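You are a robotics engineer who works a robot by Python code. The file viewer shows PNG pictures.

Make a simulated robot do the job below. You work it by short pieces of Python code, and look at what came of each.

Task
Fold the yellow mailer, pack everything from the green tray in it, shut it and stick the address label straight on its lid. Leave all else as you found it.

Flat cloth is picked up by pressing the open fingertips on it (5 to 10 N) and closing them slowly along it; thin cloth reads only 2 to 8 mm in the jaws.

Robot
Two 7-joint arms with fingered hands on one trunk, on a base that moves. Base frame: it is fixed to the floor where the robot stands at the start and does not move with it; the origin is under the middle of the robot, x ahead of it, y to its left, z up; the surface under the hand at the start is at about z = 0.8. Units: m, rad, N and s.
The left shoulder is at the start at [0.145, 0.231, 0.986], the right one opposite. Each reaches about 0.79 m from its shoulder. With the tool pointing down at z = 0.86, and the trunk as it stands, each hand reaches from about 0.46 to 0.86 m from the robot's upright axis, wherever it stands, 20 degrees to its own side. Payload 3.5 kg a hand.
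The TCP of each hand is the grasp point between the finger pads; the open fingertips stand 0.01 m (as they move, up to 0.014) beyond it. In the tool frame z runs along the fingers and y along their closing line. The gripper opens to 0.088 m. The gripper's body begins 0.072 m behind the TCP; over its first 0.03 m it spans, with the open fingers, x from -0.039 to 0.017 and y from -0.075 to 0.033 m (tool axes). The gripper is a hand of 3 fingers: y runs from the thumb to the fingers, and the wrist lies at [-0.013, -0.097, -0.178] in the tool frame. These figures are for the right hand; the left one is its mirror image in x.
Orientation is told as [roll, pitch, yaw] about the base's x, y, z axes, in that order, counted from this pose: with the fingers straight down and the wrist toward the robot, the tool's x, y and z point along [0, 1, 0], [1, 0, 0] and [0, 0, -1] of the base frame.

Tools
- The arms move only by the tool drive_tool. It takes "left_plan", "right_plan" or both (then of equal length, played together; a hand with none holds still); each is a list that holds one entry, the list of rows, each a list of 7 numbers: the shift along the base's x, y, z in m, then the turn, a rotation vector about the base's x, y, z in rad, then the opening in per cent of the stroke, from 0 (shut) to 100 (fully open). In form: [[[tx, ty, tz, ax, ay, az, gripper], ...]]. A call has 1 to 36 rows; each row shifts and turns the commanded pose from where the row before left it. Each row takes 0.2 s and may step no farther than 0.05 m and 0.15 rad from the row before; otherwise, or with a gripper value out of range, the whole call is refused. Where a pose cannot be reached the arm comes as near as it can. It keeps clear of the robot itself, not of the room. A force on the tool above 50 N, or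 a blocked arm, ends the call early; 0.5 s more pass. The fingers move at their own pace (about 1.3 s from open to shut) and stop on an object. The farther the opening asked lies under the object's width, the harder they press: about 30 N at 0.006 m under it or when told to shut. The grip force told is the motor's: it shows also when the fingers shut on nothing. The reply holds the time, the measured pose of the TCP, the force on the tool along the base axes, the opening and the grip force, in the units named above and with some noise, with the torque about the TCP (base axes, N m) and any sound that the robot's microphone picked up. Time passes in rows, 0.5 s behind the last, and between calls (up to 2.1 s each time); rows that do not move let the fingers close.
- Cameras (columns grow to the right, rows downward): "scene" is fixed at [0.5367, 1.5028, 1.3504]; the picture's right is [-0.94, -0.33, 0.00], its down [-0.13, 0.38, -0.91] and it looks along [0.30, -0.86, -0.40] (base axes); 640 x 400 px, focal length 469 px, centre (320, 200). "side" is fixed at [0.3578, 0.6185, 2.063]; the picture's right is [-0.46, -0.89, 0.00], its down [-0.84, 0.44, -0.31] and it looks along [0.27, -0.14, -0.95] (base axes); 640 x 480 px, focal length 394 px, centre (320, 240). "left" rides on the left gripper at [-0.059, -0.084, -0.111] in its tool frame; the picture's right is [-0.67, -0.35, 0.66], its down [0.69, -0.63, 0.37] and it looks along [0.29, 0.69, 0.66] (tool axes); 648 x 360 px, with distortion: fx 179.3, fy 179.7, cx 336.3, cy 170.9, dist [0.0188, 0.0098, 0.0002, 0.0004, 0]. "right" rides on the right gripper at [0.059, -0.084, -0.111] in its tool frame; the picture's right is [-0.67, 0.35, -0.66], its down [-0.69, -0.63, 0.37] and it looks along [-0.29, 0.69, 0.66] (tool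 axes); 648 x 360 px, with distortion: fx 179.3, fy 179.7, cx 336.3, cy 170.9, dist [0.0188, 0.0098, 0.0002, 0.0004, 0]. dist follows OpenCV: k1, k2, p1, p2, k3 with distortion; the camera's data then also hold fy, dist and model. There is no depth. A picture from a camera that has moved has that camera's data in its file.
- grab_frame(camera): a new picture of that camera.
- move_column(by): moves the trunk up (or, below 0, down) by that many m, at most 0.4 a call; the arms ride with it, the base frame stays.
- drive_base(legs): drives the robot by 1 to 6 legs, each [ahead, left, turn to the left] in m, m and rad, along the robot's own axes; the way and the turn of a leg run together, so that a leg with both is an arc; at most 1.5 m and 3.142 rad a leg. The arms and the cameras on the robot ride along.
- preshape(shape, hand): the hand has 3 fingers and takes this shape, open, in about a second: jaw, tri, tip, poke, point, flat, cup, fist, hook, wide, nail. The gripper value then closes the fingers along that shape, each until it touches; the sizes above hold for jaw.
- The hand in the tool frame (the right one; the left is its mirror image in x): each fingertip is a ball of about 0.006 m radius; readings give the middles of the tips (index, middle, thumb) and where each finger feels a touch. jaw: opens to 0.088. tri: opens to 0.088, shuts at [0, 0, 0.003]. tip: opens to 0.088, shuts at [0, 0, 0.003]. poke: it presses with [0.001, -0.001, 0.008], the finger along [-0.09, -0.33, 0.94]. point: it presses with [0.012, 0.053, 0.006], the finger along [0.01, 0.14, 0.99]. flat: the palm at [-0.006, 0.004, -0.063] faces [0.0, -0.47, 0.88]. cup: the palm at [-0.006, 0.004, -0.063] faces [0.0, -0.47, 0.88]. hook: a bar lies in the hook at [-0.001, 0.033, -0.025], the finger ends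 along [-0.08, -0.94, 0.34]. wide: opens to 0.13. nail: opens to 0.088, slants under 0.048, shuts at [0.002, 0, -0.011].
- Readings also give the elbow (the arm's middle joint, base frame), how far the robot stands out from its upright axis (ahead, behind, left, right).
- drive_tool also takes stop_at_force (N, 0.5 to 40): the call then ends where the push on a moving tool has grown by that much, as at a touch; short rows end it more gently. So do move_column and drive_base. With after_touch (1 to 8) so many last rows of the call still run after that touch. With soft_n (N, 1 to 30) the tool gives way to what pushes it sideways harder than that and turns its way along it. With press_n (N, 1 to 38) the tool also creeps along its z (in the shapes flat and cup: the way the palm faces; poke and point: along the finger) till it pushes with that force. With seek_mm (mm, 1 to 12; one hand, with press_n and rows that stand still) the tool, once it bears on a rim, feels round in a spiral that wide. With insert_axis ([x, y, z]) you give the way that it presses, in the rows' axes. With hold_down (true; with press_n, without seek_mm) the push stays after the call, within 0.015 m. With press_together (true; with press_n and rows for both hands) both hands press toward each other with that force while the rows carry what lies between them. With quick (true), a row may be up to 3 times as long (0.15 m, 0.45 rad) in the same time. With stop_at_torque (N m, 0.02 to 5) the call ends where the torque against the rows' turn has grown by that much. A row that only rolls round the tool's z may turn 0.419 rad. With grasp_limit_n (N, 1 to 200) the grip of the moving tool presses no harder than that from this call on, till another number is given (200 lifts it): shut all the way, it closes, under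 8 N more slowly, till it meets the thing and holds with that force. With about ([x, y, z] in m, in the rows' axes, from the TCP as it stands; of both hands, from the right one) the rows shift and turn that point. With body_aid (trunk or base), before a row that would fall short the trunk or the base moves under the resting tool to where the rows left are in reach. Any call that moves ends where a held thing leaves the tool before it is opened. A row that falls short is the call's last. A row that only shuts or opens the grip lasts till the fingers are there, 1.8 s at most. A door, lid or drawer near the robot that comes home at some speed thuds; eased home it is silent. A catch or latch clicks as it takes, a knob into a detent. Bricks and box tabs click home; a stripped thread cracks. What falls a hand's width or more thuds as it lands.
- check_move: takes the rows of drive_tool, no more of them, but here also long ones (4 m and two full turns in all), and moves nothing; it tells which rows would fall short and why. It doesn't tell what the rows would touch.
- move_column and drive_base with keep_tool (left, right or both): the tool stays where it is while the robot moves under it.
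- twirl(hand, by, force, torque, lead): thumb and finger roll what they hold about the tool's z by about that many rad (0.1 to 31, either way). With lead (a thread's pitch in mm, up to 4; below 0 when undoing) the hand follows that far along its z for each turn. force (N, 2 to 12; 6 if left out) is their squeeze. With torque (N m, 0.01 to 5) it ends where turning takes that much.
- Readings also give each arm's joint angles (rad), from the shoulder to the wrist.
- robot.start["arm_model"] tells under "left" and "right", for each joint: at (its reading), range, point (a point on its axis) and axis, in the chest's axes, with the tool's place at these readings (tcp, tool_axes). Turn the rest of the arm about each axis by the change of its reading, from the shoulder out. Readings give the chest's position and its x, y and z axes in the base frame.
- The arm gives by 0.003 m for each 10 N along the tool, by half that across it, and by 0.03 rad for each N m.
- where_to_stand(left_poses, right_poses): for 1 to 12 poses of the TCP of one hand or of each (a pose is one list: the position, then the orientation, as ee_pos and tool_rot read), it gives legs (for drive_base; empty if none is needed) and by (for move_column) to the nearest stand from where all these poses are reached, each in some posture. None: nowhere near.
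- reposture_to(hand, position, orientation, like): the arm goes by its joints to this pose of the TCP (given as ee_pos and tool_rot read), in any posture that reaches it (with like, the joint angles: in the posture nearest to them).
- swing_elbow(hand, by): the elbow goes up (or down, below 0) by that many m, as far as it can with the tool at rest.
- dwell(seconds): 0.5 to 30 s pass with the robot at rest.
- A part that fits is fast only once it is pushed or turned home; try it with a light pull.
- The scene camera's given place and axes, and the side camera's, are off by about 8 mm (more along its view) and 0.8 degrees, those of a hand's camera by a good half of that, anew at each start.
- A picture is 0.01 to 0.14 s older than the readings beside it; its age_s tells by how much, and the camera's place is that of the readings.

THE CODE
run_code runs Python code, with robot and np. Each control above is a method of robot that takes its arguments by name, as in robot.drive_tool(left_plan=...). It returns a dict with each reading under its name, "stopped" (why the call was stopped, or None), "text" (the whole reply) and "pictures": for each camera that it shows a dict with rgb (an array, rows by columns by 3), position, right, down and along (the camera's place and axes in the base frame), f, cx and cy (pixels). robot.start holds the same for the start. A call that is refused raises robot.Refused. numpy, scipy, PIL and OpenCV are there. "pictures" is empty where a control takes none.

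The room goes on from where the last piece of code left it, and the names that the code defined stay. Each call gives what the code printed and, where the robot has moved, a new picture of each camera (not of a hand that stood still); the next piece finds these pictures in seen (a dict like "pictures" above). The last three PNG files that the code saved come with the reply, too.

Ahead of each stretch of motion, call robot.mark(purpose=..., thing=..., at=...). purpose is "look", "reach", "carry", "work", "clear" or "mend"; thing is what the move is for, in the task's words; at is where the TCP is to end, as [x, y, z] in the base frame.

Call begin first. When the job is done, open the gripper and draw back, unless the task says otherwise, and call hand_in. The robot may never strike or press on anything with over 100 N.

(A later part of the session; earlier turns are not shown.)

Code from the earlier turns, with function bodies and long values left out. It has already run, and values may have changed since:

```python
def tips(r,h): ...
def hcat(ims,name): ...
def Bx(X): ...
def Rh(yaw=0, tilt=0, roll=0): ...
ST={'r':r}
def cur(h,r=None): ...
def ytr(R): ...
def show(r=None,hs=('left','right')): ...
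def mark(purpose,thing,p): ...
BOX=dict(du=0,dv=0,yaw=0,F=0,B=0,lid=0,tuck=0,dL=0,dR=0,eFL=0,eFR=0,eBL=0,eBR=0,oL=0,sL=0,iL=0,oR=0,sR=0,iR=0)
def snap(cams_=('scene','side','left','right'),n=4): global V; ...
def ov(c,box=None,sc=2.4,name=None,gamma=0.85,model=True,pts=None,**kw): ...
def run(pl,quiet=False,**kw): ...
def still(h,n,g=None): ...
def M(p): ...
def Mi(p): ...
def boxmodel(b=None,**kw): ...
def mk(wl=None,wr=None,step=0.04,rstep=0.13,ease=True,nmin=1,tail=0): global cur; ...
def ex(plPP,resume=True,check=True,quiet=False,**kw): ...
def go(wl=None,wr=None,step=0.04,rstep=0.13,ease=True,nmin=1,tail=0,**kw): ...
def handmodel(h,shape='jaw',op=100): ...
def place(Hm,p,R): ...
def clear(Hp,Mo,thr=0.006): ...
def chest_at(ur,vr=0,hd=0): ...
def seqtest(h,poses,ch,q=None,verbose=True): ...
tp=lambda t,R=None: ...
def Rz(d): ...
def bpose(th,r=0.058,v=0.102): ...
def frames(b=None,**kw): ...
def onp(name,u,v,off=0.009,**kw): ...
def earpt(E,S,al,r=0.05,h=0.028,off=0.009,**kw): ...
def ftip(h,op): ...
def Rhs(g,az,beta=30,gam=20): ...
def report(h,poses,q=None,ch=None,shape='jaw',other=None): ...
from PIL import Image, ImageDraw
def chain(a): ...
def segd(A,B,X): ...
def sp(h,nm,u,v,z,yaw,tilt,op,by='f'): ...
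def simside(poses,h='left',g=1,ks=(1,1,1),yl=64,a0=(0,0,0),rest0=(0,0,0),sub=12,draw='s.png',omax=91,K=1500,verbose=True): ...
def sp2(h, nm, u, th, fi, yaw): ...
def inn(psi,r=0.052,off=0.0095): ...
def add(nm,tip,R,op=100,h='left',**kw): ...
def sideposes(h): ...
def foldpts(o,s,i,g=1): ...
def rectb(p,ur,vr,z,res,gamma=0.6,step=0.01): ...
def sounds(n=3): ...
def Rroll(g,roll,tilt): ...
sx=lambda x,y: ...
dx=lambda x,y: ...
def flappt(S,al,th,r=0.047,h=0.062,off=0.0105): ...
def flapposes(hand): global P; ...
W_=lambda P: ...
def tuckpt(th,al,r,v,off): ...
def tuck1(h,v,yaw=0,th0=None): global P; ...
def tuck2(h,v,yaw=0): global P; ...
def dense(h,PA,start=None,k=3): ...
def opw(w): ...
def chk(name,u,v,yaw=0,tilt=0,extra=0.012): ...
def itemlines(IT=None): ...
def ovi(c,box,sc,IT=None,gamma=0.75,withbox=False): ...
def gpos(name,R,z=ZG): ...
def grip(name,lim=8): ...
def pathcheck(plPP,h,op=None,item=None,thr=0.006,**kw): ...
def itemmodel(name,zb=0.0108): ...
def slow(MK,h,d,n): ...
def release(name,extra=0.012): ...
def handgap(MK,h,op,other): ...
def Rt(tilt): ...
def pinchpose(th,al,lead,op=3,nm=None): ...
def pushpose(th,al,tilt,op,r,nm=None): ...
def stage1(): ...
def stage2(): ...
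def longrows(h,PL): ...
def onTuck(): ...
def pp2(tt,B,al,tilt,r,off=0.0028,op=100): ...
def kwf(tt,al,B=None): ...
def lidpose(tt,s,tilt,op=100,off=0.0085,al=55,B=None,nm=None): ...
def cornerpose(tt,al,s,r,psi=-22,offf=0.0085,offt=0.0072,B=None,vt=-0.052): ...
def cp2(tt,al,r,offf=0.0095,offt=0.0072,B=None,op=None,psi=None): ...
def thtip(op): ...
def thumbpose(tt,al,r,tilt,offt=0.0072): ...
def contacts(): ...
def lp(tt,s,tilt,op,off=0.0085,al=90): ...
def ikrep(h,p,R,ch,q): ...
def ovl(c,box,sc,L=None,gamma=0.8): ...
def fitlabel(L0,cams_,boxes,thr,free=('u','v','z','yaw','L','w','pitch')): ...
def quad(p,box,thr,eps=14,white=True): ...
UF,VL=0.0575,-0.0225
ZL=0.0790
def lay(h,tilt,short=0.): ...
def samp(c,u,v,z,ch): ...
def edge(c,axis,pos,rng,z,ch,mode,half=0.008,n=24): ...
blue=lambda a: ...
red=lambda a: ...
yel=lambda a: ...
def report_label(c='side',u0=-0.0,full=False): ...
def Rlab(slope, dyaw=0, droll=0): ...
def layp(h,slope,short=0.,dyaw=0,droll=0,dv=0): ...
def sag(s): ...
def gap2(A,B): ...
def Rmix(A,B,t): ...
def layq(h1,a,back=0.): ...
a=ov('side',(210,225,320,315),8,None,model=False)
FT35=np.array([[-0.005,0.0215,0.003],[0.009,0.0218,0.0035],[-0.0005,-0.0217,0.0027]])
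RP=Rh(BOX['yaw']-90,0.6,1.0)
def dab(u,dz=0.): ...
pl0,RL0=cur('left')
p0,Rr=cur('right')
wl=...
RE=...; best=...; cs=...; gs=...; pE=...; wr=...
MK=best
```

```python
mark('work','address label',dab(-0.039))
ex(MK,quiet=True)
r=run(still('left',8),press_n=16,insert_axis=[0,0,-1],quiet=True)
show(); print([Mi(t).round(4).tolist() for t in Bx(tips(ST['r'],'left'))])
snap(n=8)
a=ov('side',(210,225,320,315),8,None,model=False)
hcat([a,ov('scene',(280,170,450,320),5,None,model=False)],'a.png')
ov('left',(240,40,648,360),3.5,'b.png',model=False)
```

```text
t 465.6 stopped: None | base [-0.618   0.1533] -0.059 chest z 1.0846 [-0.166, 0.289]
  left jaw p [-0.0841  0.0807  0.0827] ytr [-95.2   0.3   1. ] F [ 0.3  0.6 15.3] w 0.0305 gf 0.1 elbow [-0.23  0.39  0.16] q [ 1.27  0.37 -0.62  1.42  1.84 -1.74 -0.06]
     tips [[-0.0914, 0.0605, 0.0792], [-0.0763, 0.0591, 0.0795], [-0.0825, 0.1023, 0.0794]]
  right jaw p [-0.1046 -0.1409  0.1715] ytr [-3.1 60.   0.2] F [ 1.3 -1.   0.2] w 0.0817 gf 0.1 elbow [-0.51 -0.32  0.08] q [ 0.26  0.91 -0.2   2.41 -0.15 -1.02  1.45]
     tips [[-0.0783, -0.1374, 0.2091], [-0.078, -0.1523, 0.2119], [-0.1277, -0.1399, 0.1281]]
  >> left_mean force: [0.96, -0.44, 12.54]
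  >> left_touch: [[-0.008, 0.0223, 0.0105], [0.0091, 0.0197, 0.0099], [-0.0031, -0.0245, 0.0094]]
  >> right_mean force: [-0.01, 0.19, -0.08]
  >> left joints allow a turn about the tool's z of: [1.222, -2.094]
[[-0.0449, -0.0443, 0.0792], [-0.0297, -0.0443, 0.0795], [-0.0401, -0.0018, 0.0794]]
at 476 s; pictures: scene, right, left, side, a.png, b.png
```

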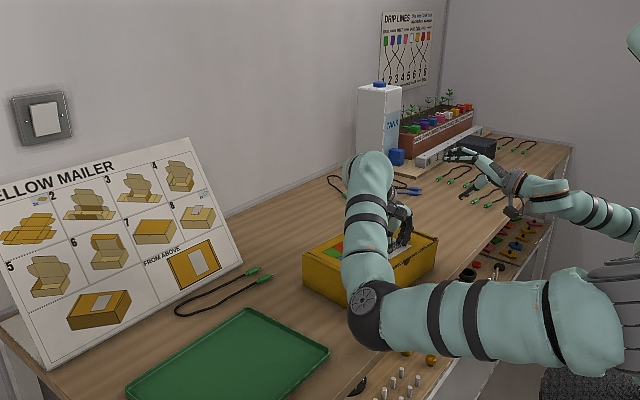

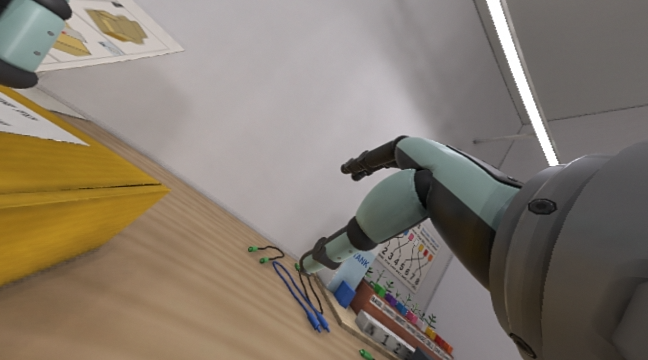

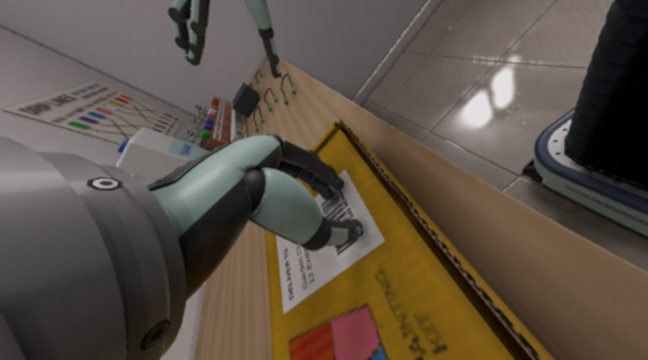

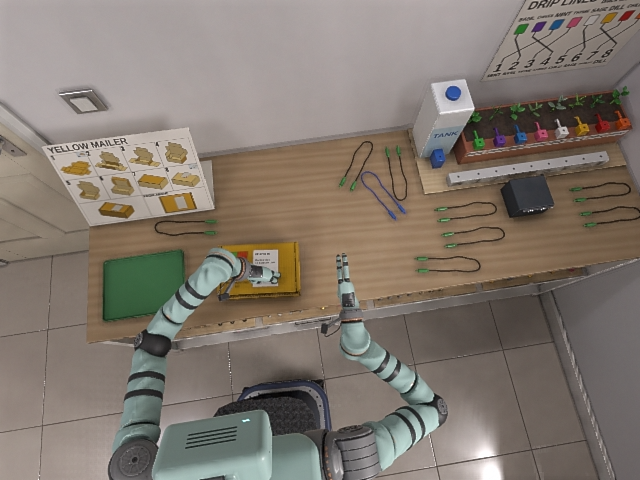

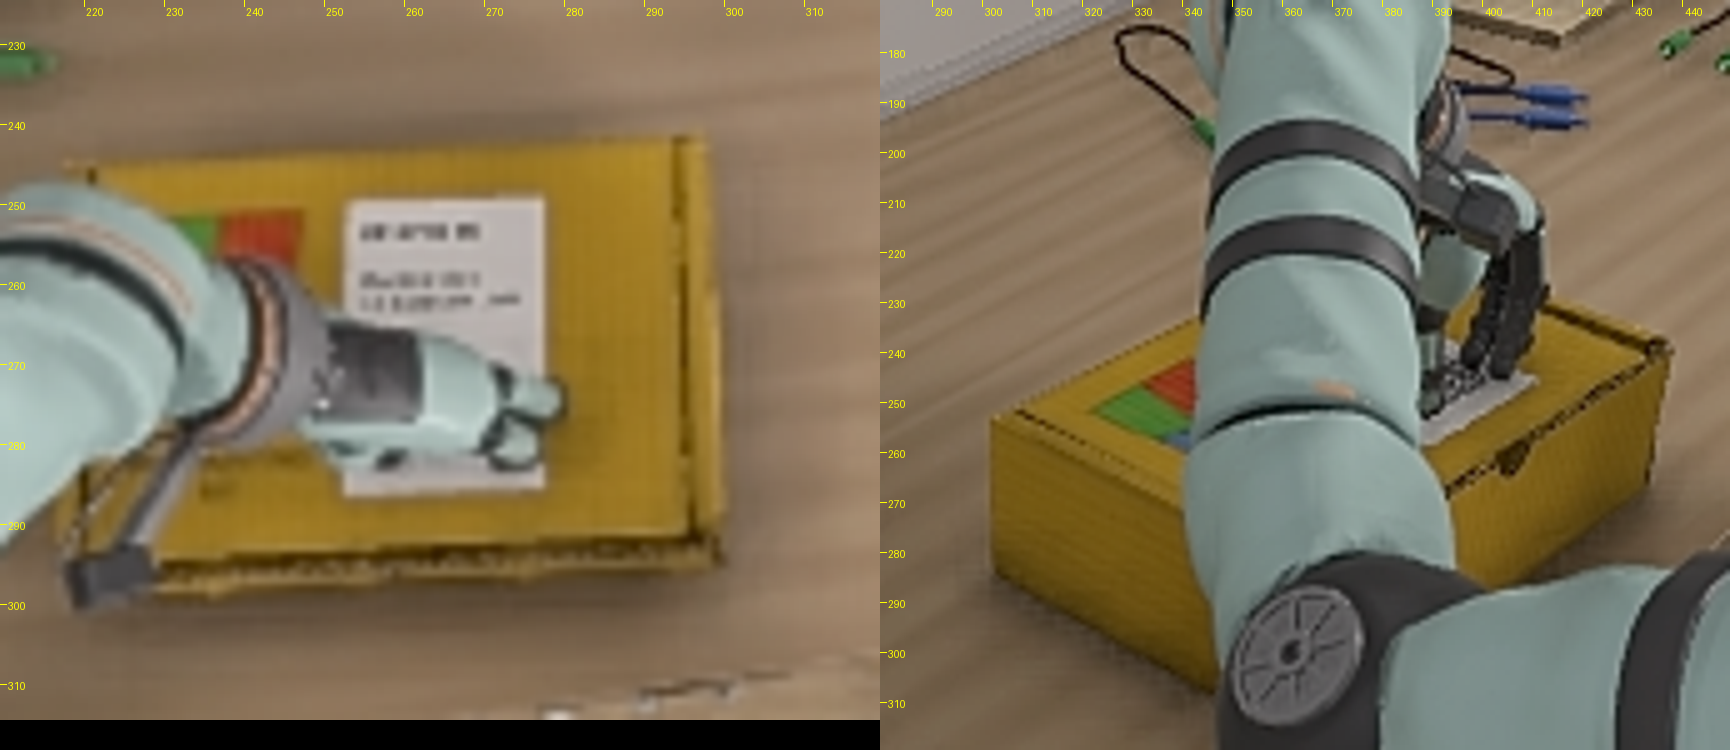

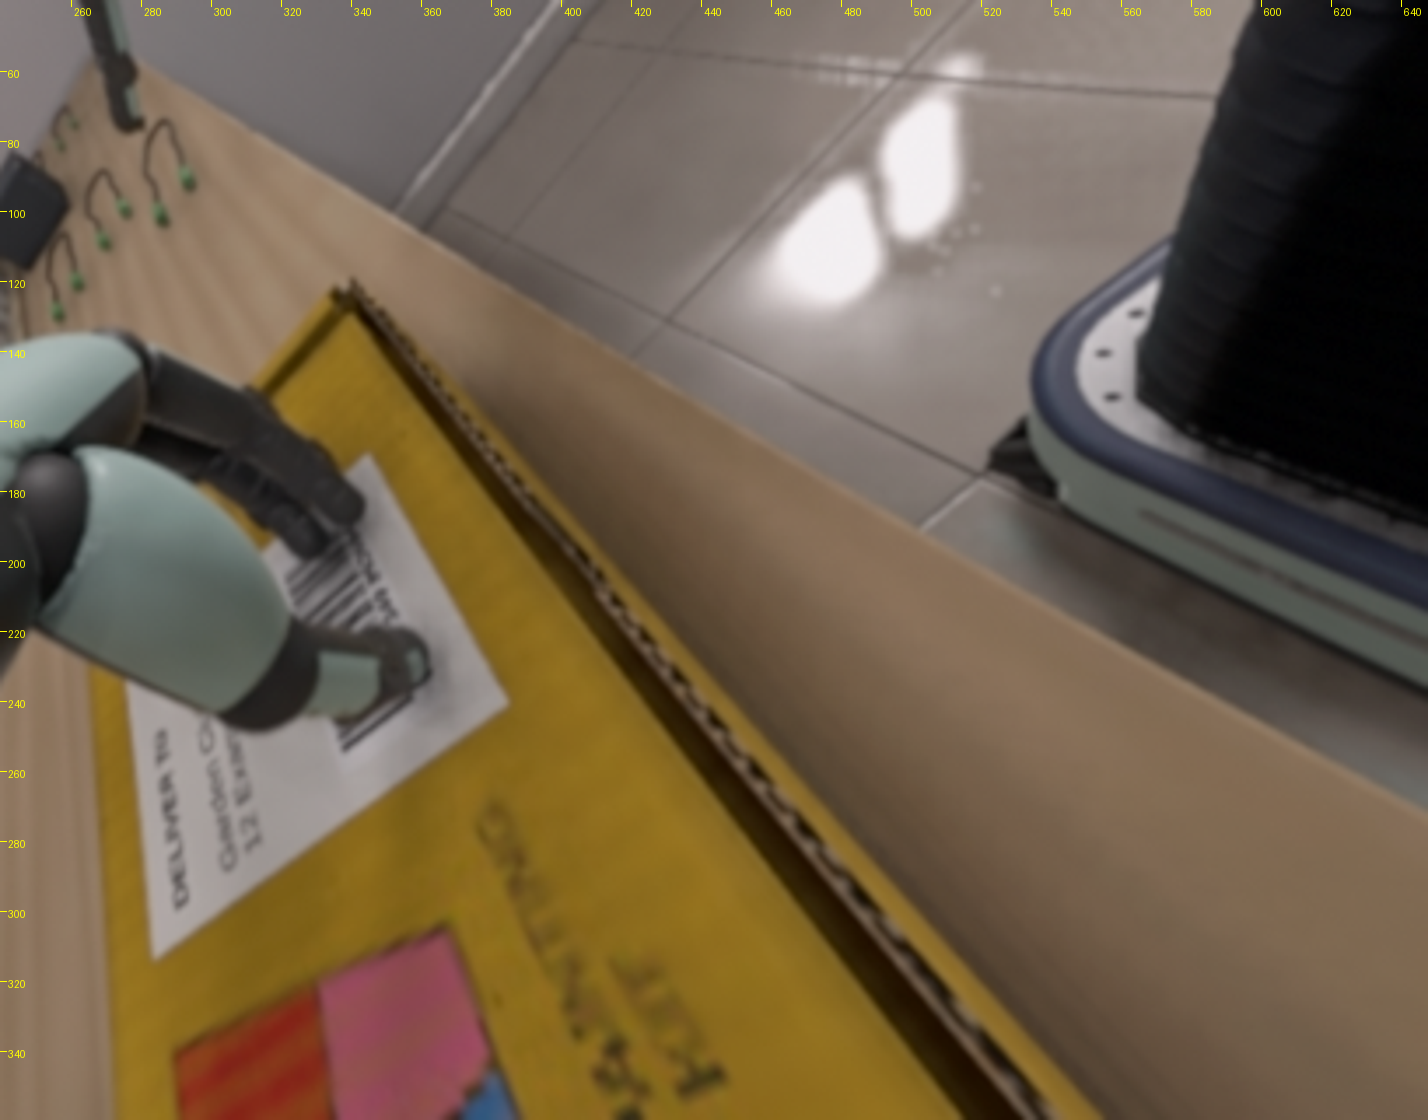

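```python
for u in (0.0,0.039):
    p,R=cur('left'); tgt=dab(u,0.0)
    mark('work','address label',tgt)
    go([(np.array([p[0]+0.001,p[1],0.096]),RP,35),(np.array([(p[0]+tgt[0])/2,(p[1]+tgt[1])/2,0.100]),RP,35),(tgt+[-0.001,0,0.007],RP,35),(tgt,RP,35)],None,step=0.02,quiet=True)
    r=run(still('left',6),press_n=16,insert_axis=[0,0,-1],quiet=True)
    show(hs=['left']); print([Mi(t).round(4).tolist() for t in Bx(tips(ST['r'],'left'))])
p,R=cur('left'); RLE=Rh(-50,12); pLE=np.array([-0.085,0.345,0.20])
MK=mk([(p+[0,0,0.02],RP,35),(p+[-0.02,0.07,0.065],Rmix(RP,RLE,0.3),65),(pLE,RLE,100)],None,step=0.04,tail=1)
print(robot.check_move(left_plan=[MK[0]['left']])['text'].split('\n')[0])
mark('clear','yellow mailer',pLE)
ex(MK)
snap(n=16)
a=ov('side',(210,225,320,315),8,None,model=False)
hcat([a,ov('scene',(280,170,450,320),5,None,model=False)],'a.png')
report_label('side',-0.05,True)
```

```text
t 479.6 stopped: None | base [-0.618   0.1533] -0.059 chest z 1.0847 [-0.166, 0.289]
  left jaw p [-0.0454  0.0748  0.0819] ytr [-95.8   0.6   1. ] F [-1.  -3.5 16.8] w 0.0293 gf 0.1 elbow [-0.22  0.37  0.18] q [ 1.35  0.31 -0.59  1.16  1.86 -1.73 -0.23]
     tips [[-0.0533, 0.0516, 0.0791], [-0.0388, 0.0515, 0.0789], [-0.0435, 0.0912, 0.0789]]
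  >> left_mean force: [0.65, 0.49, 13.63]
  >> left_touch: [[-0.0079, 0.023, 0.0102], [0.0092, 0.0209, 0.0103], [-0.0033, -0.0183, 0.009]]
  >> right_mean force: [0.24, -0.07, -0.02]
  >> left joints allow a turn about the tool's z of: [0.698, -2.443]
[[-0.0061, -0.0495, 0.0791], [0.0084, -0.0483, 0.0789], [-0.0001, -0.0091, 0.0789]]
t 483.5 stopped: None | base [-0.618   0.1535] -0.059 chest z 1.0857 [-0.166, 0.289]
  left jaw p [-0.0071  0.0744  0.0839] ytr [-95.3   0.2   1. ] F [ 1.7  0.9 16.6] w 0.0319 gf 0.0 elbow [-0.21  0.34  0.21] q [ 1.46  0.25 -0.56  0.87  1.86 -1.72 -0.39]
     tips [[-0.0148, 0.0542, 0.0808], [-0.0003, 0.052, 0.0809], [-0.0051, 0.0955, 0.0817]]
  >> left_mean force: [0.96, 0.72, 14.3]
  >> left_touch: [[-0.0092, 0.0221, 0.0098], [0.0095, 0.0197, 0.0104], [-0.0033, -0.025, 0.0103]]
  >> right_mean force: [-0.16, -0.08, -0.2]
  >> left joints allow a turn about the tool's z of: [0.175, -2.793]
[[0.032, -0.0433, 0.0808], [0.0466, -0.044, 0.0809], [0.0377, -0.0011, 0.0817]]
every row is in reach
t 486.7 stopped: None | base [-0.618   0.1533] -0.059 chest z 1.0828 [-0.166, 0.289]
  left jaw p [-0.0861  0.3455  0.1999] ytr [-49.9  12.4  -0.1] F [-0.2  0.  -1.3] w 0.0826 gf 0.0 elbow [-0.34  0.62  0.2 ] q [ 0.84  1.12 -0.09  2.03  1.92 -1.57  0.48]
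     tips [[-0.0582, 0.3045, 0.2093], [-0.0472, 0.3151, 0.2081], [-0.1172, 0.3821, 0.1888]]
  >> left joints allow a turn about the tool's z of: [1.222, -1.745]
side lid gap left (0.28, 0.1134) right (-0.2, -0.1151) back (-0.87, 0.082) front (-0.28, -0.0766)
side label left (-0.73, 0.0153) right (-1.5, -0.0614) far (-1.9, 0.0587) ('near', (-0.58, -0.0566))
at 506 s; pictures: scene, left, side, a.png
```

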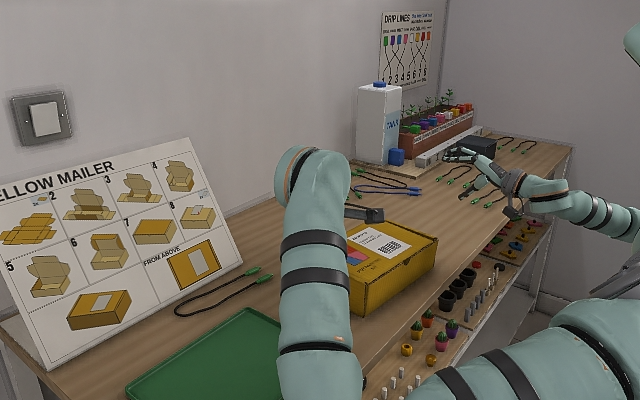

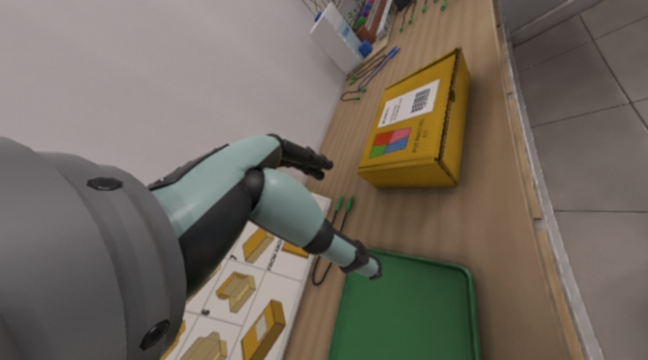

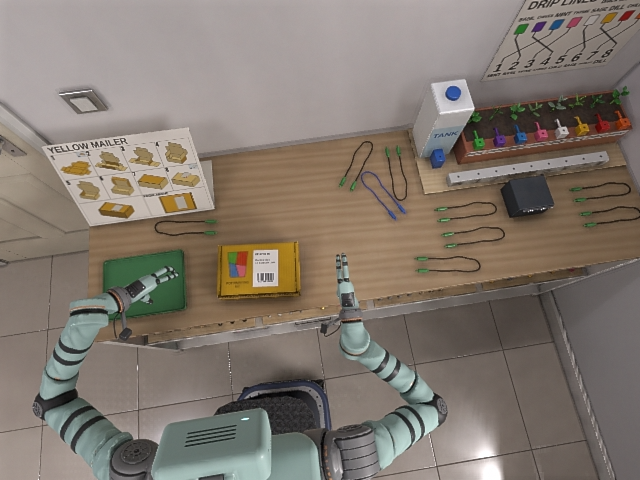

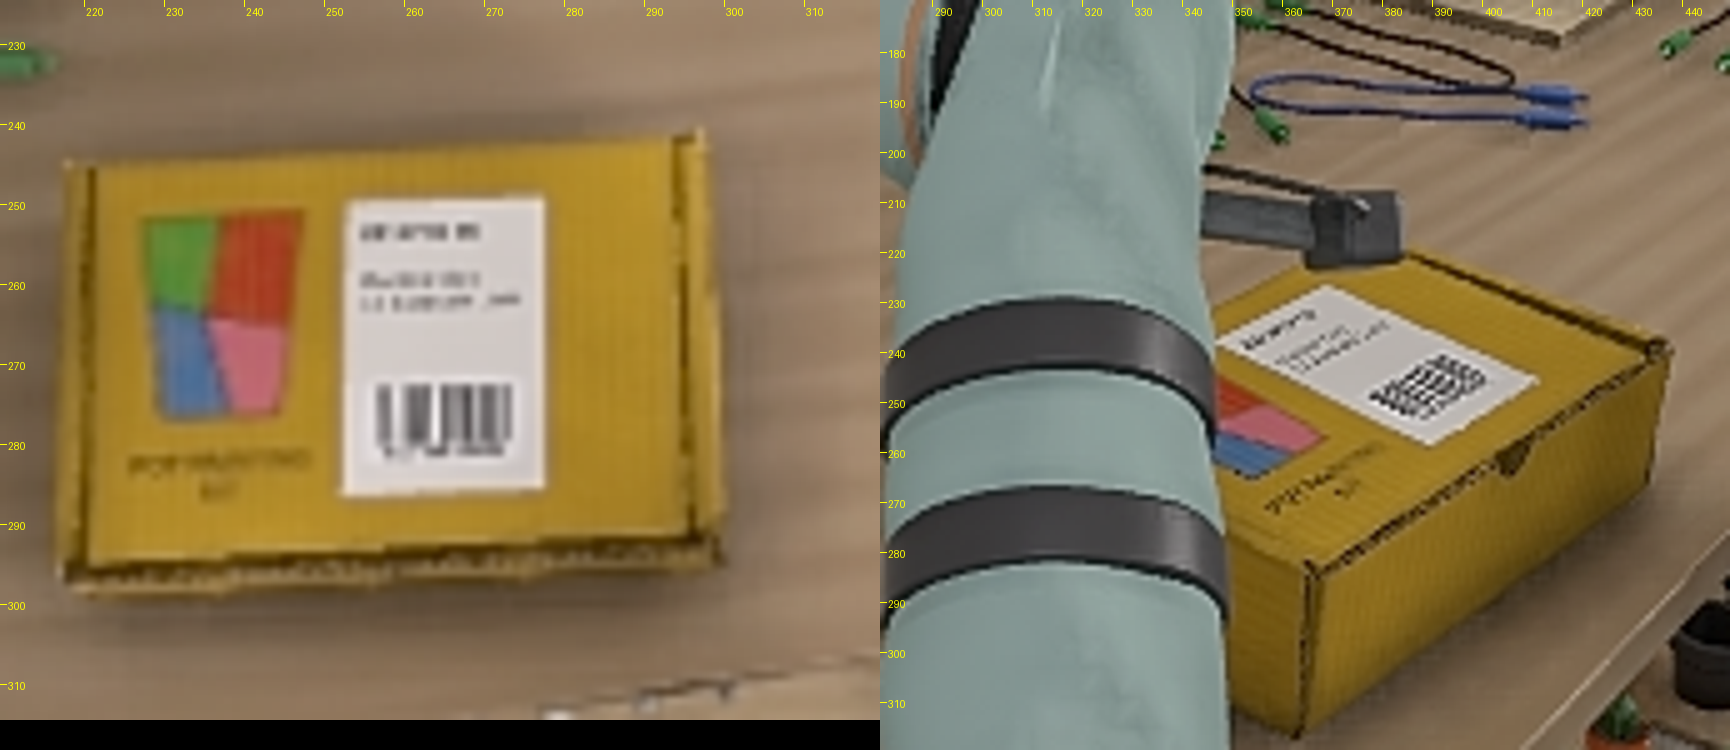

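```python
s0=robot.start['pictures']
A=Image.fromarray(s0['side']['rgb']).crop((40,60,640,360)).resize((1500,750),Image.BICUBIC); B=Image.fromarray(V['side']['rgb'].astype(np.uint8)).crop((40,60,640,360)).resize((1500,750),Image.BICUBIC)
I=Image.new('RGB',(1500,1500)); I.paste(A,(0,0)); I.paste(B,(0,750)); I.save('a.png')
A=Image.fromarray(s0['scene']['rgb']).resize((960,600),Image.BICUBIC); B=Image.fromarray(V['scene']['rgb'].astype(np.uint8)).resize((960,600),Image.BICUBIC); hcat([A,B],'b.png')
hcat([ov('left',(345,35,490,200),5.5,None,model=False),ov('right',(0,70,200,300),4,None,model=False)],'c.png')
```

```text
at 506 s; pictures: a.png, b.png, c.png
```

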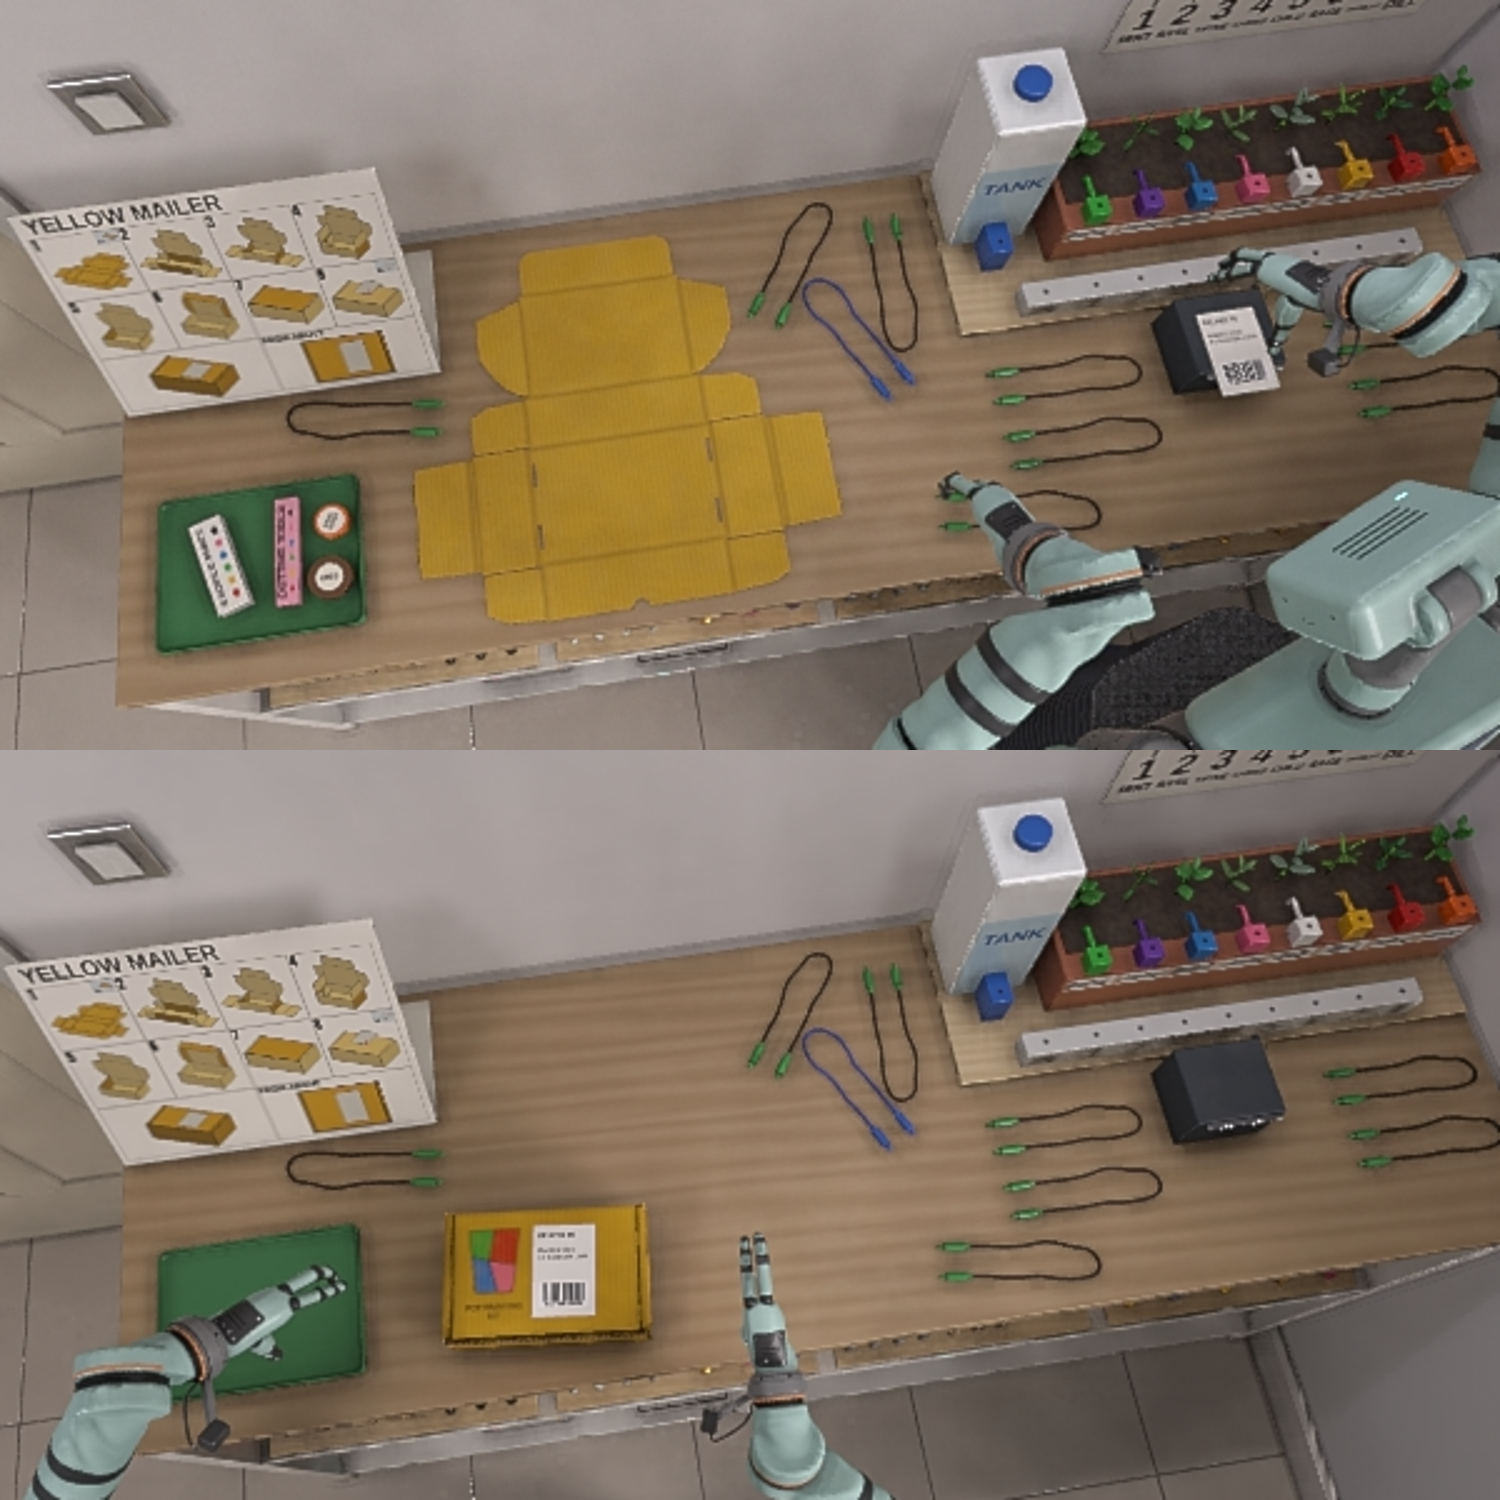

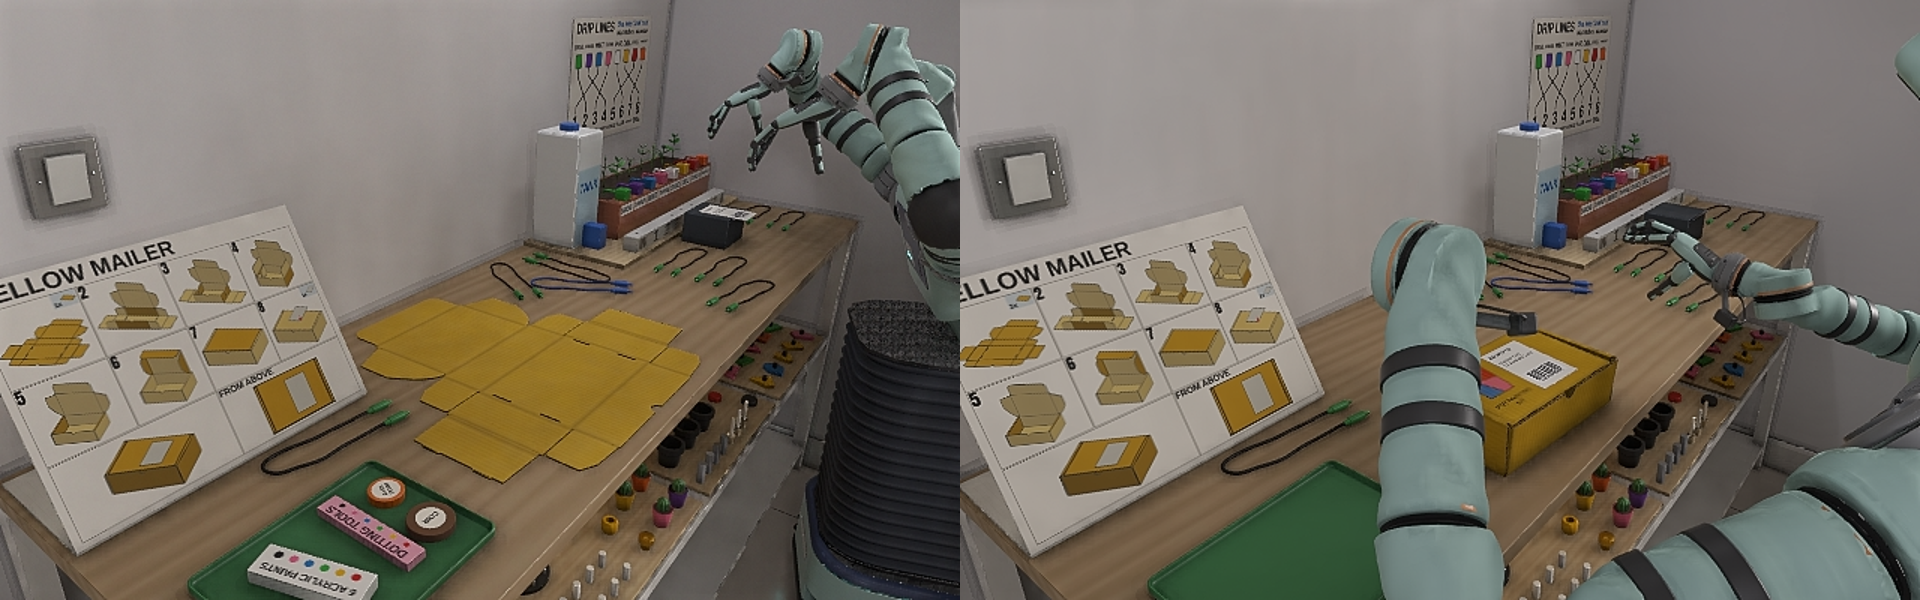

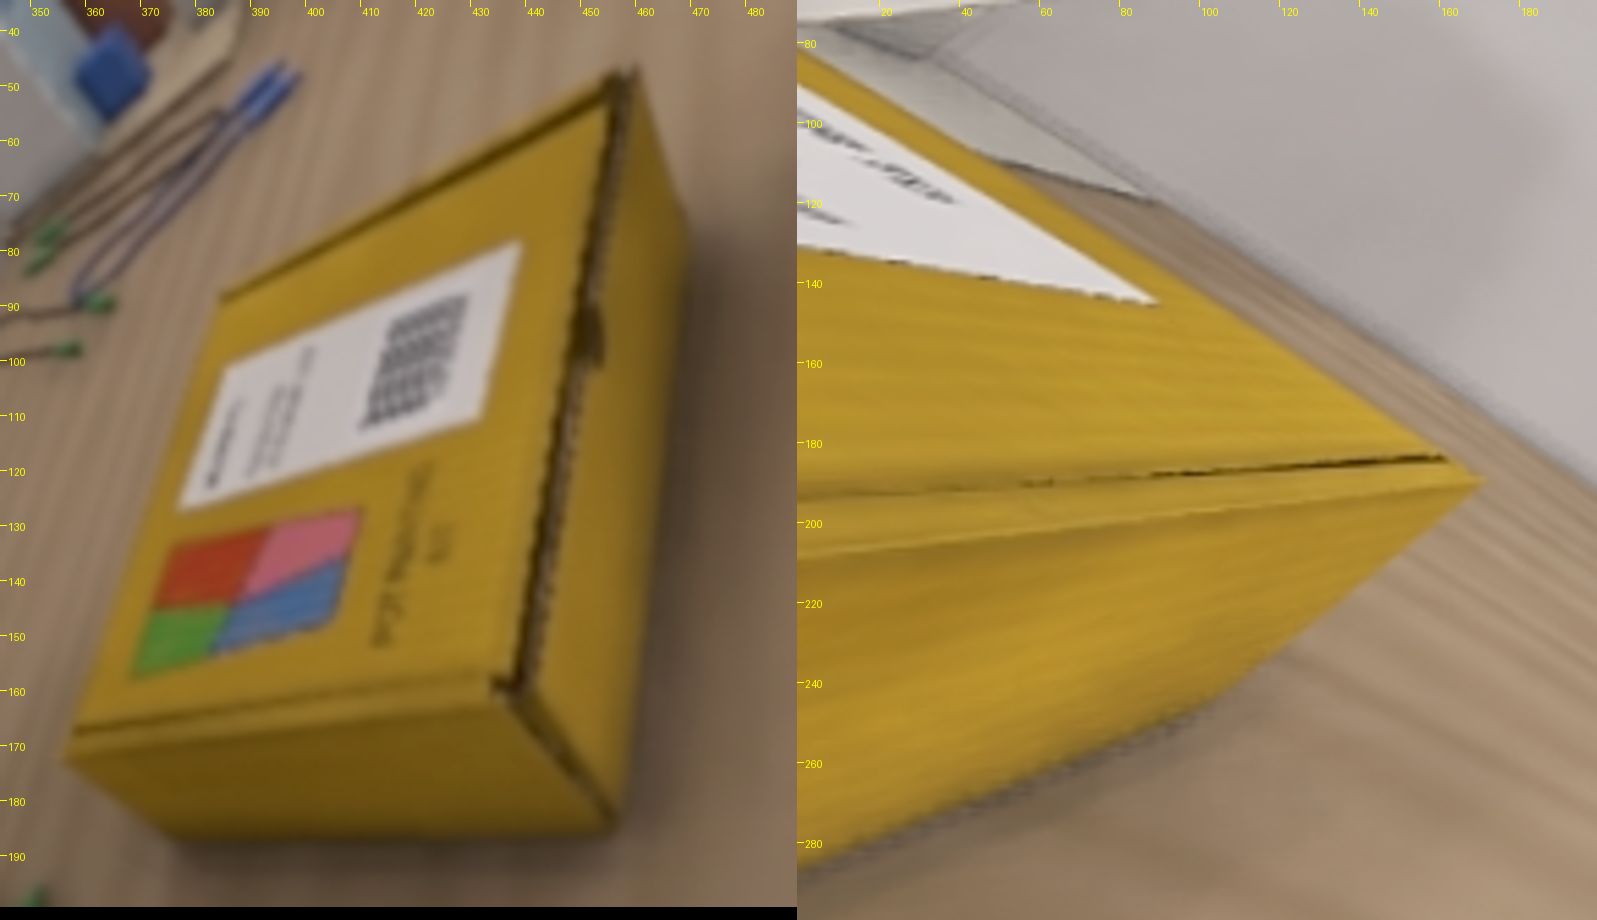

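Request:
hand_in()

```text
Handed in.
```

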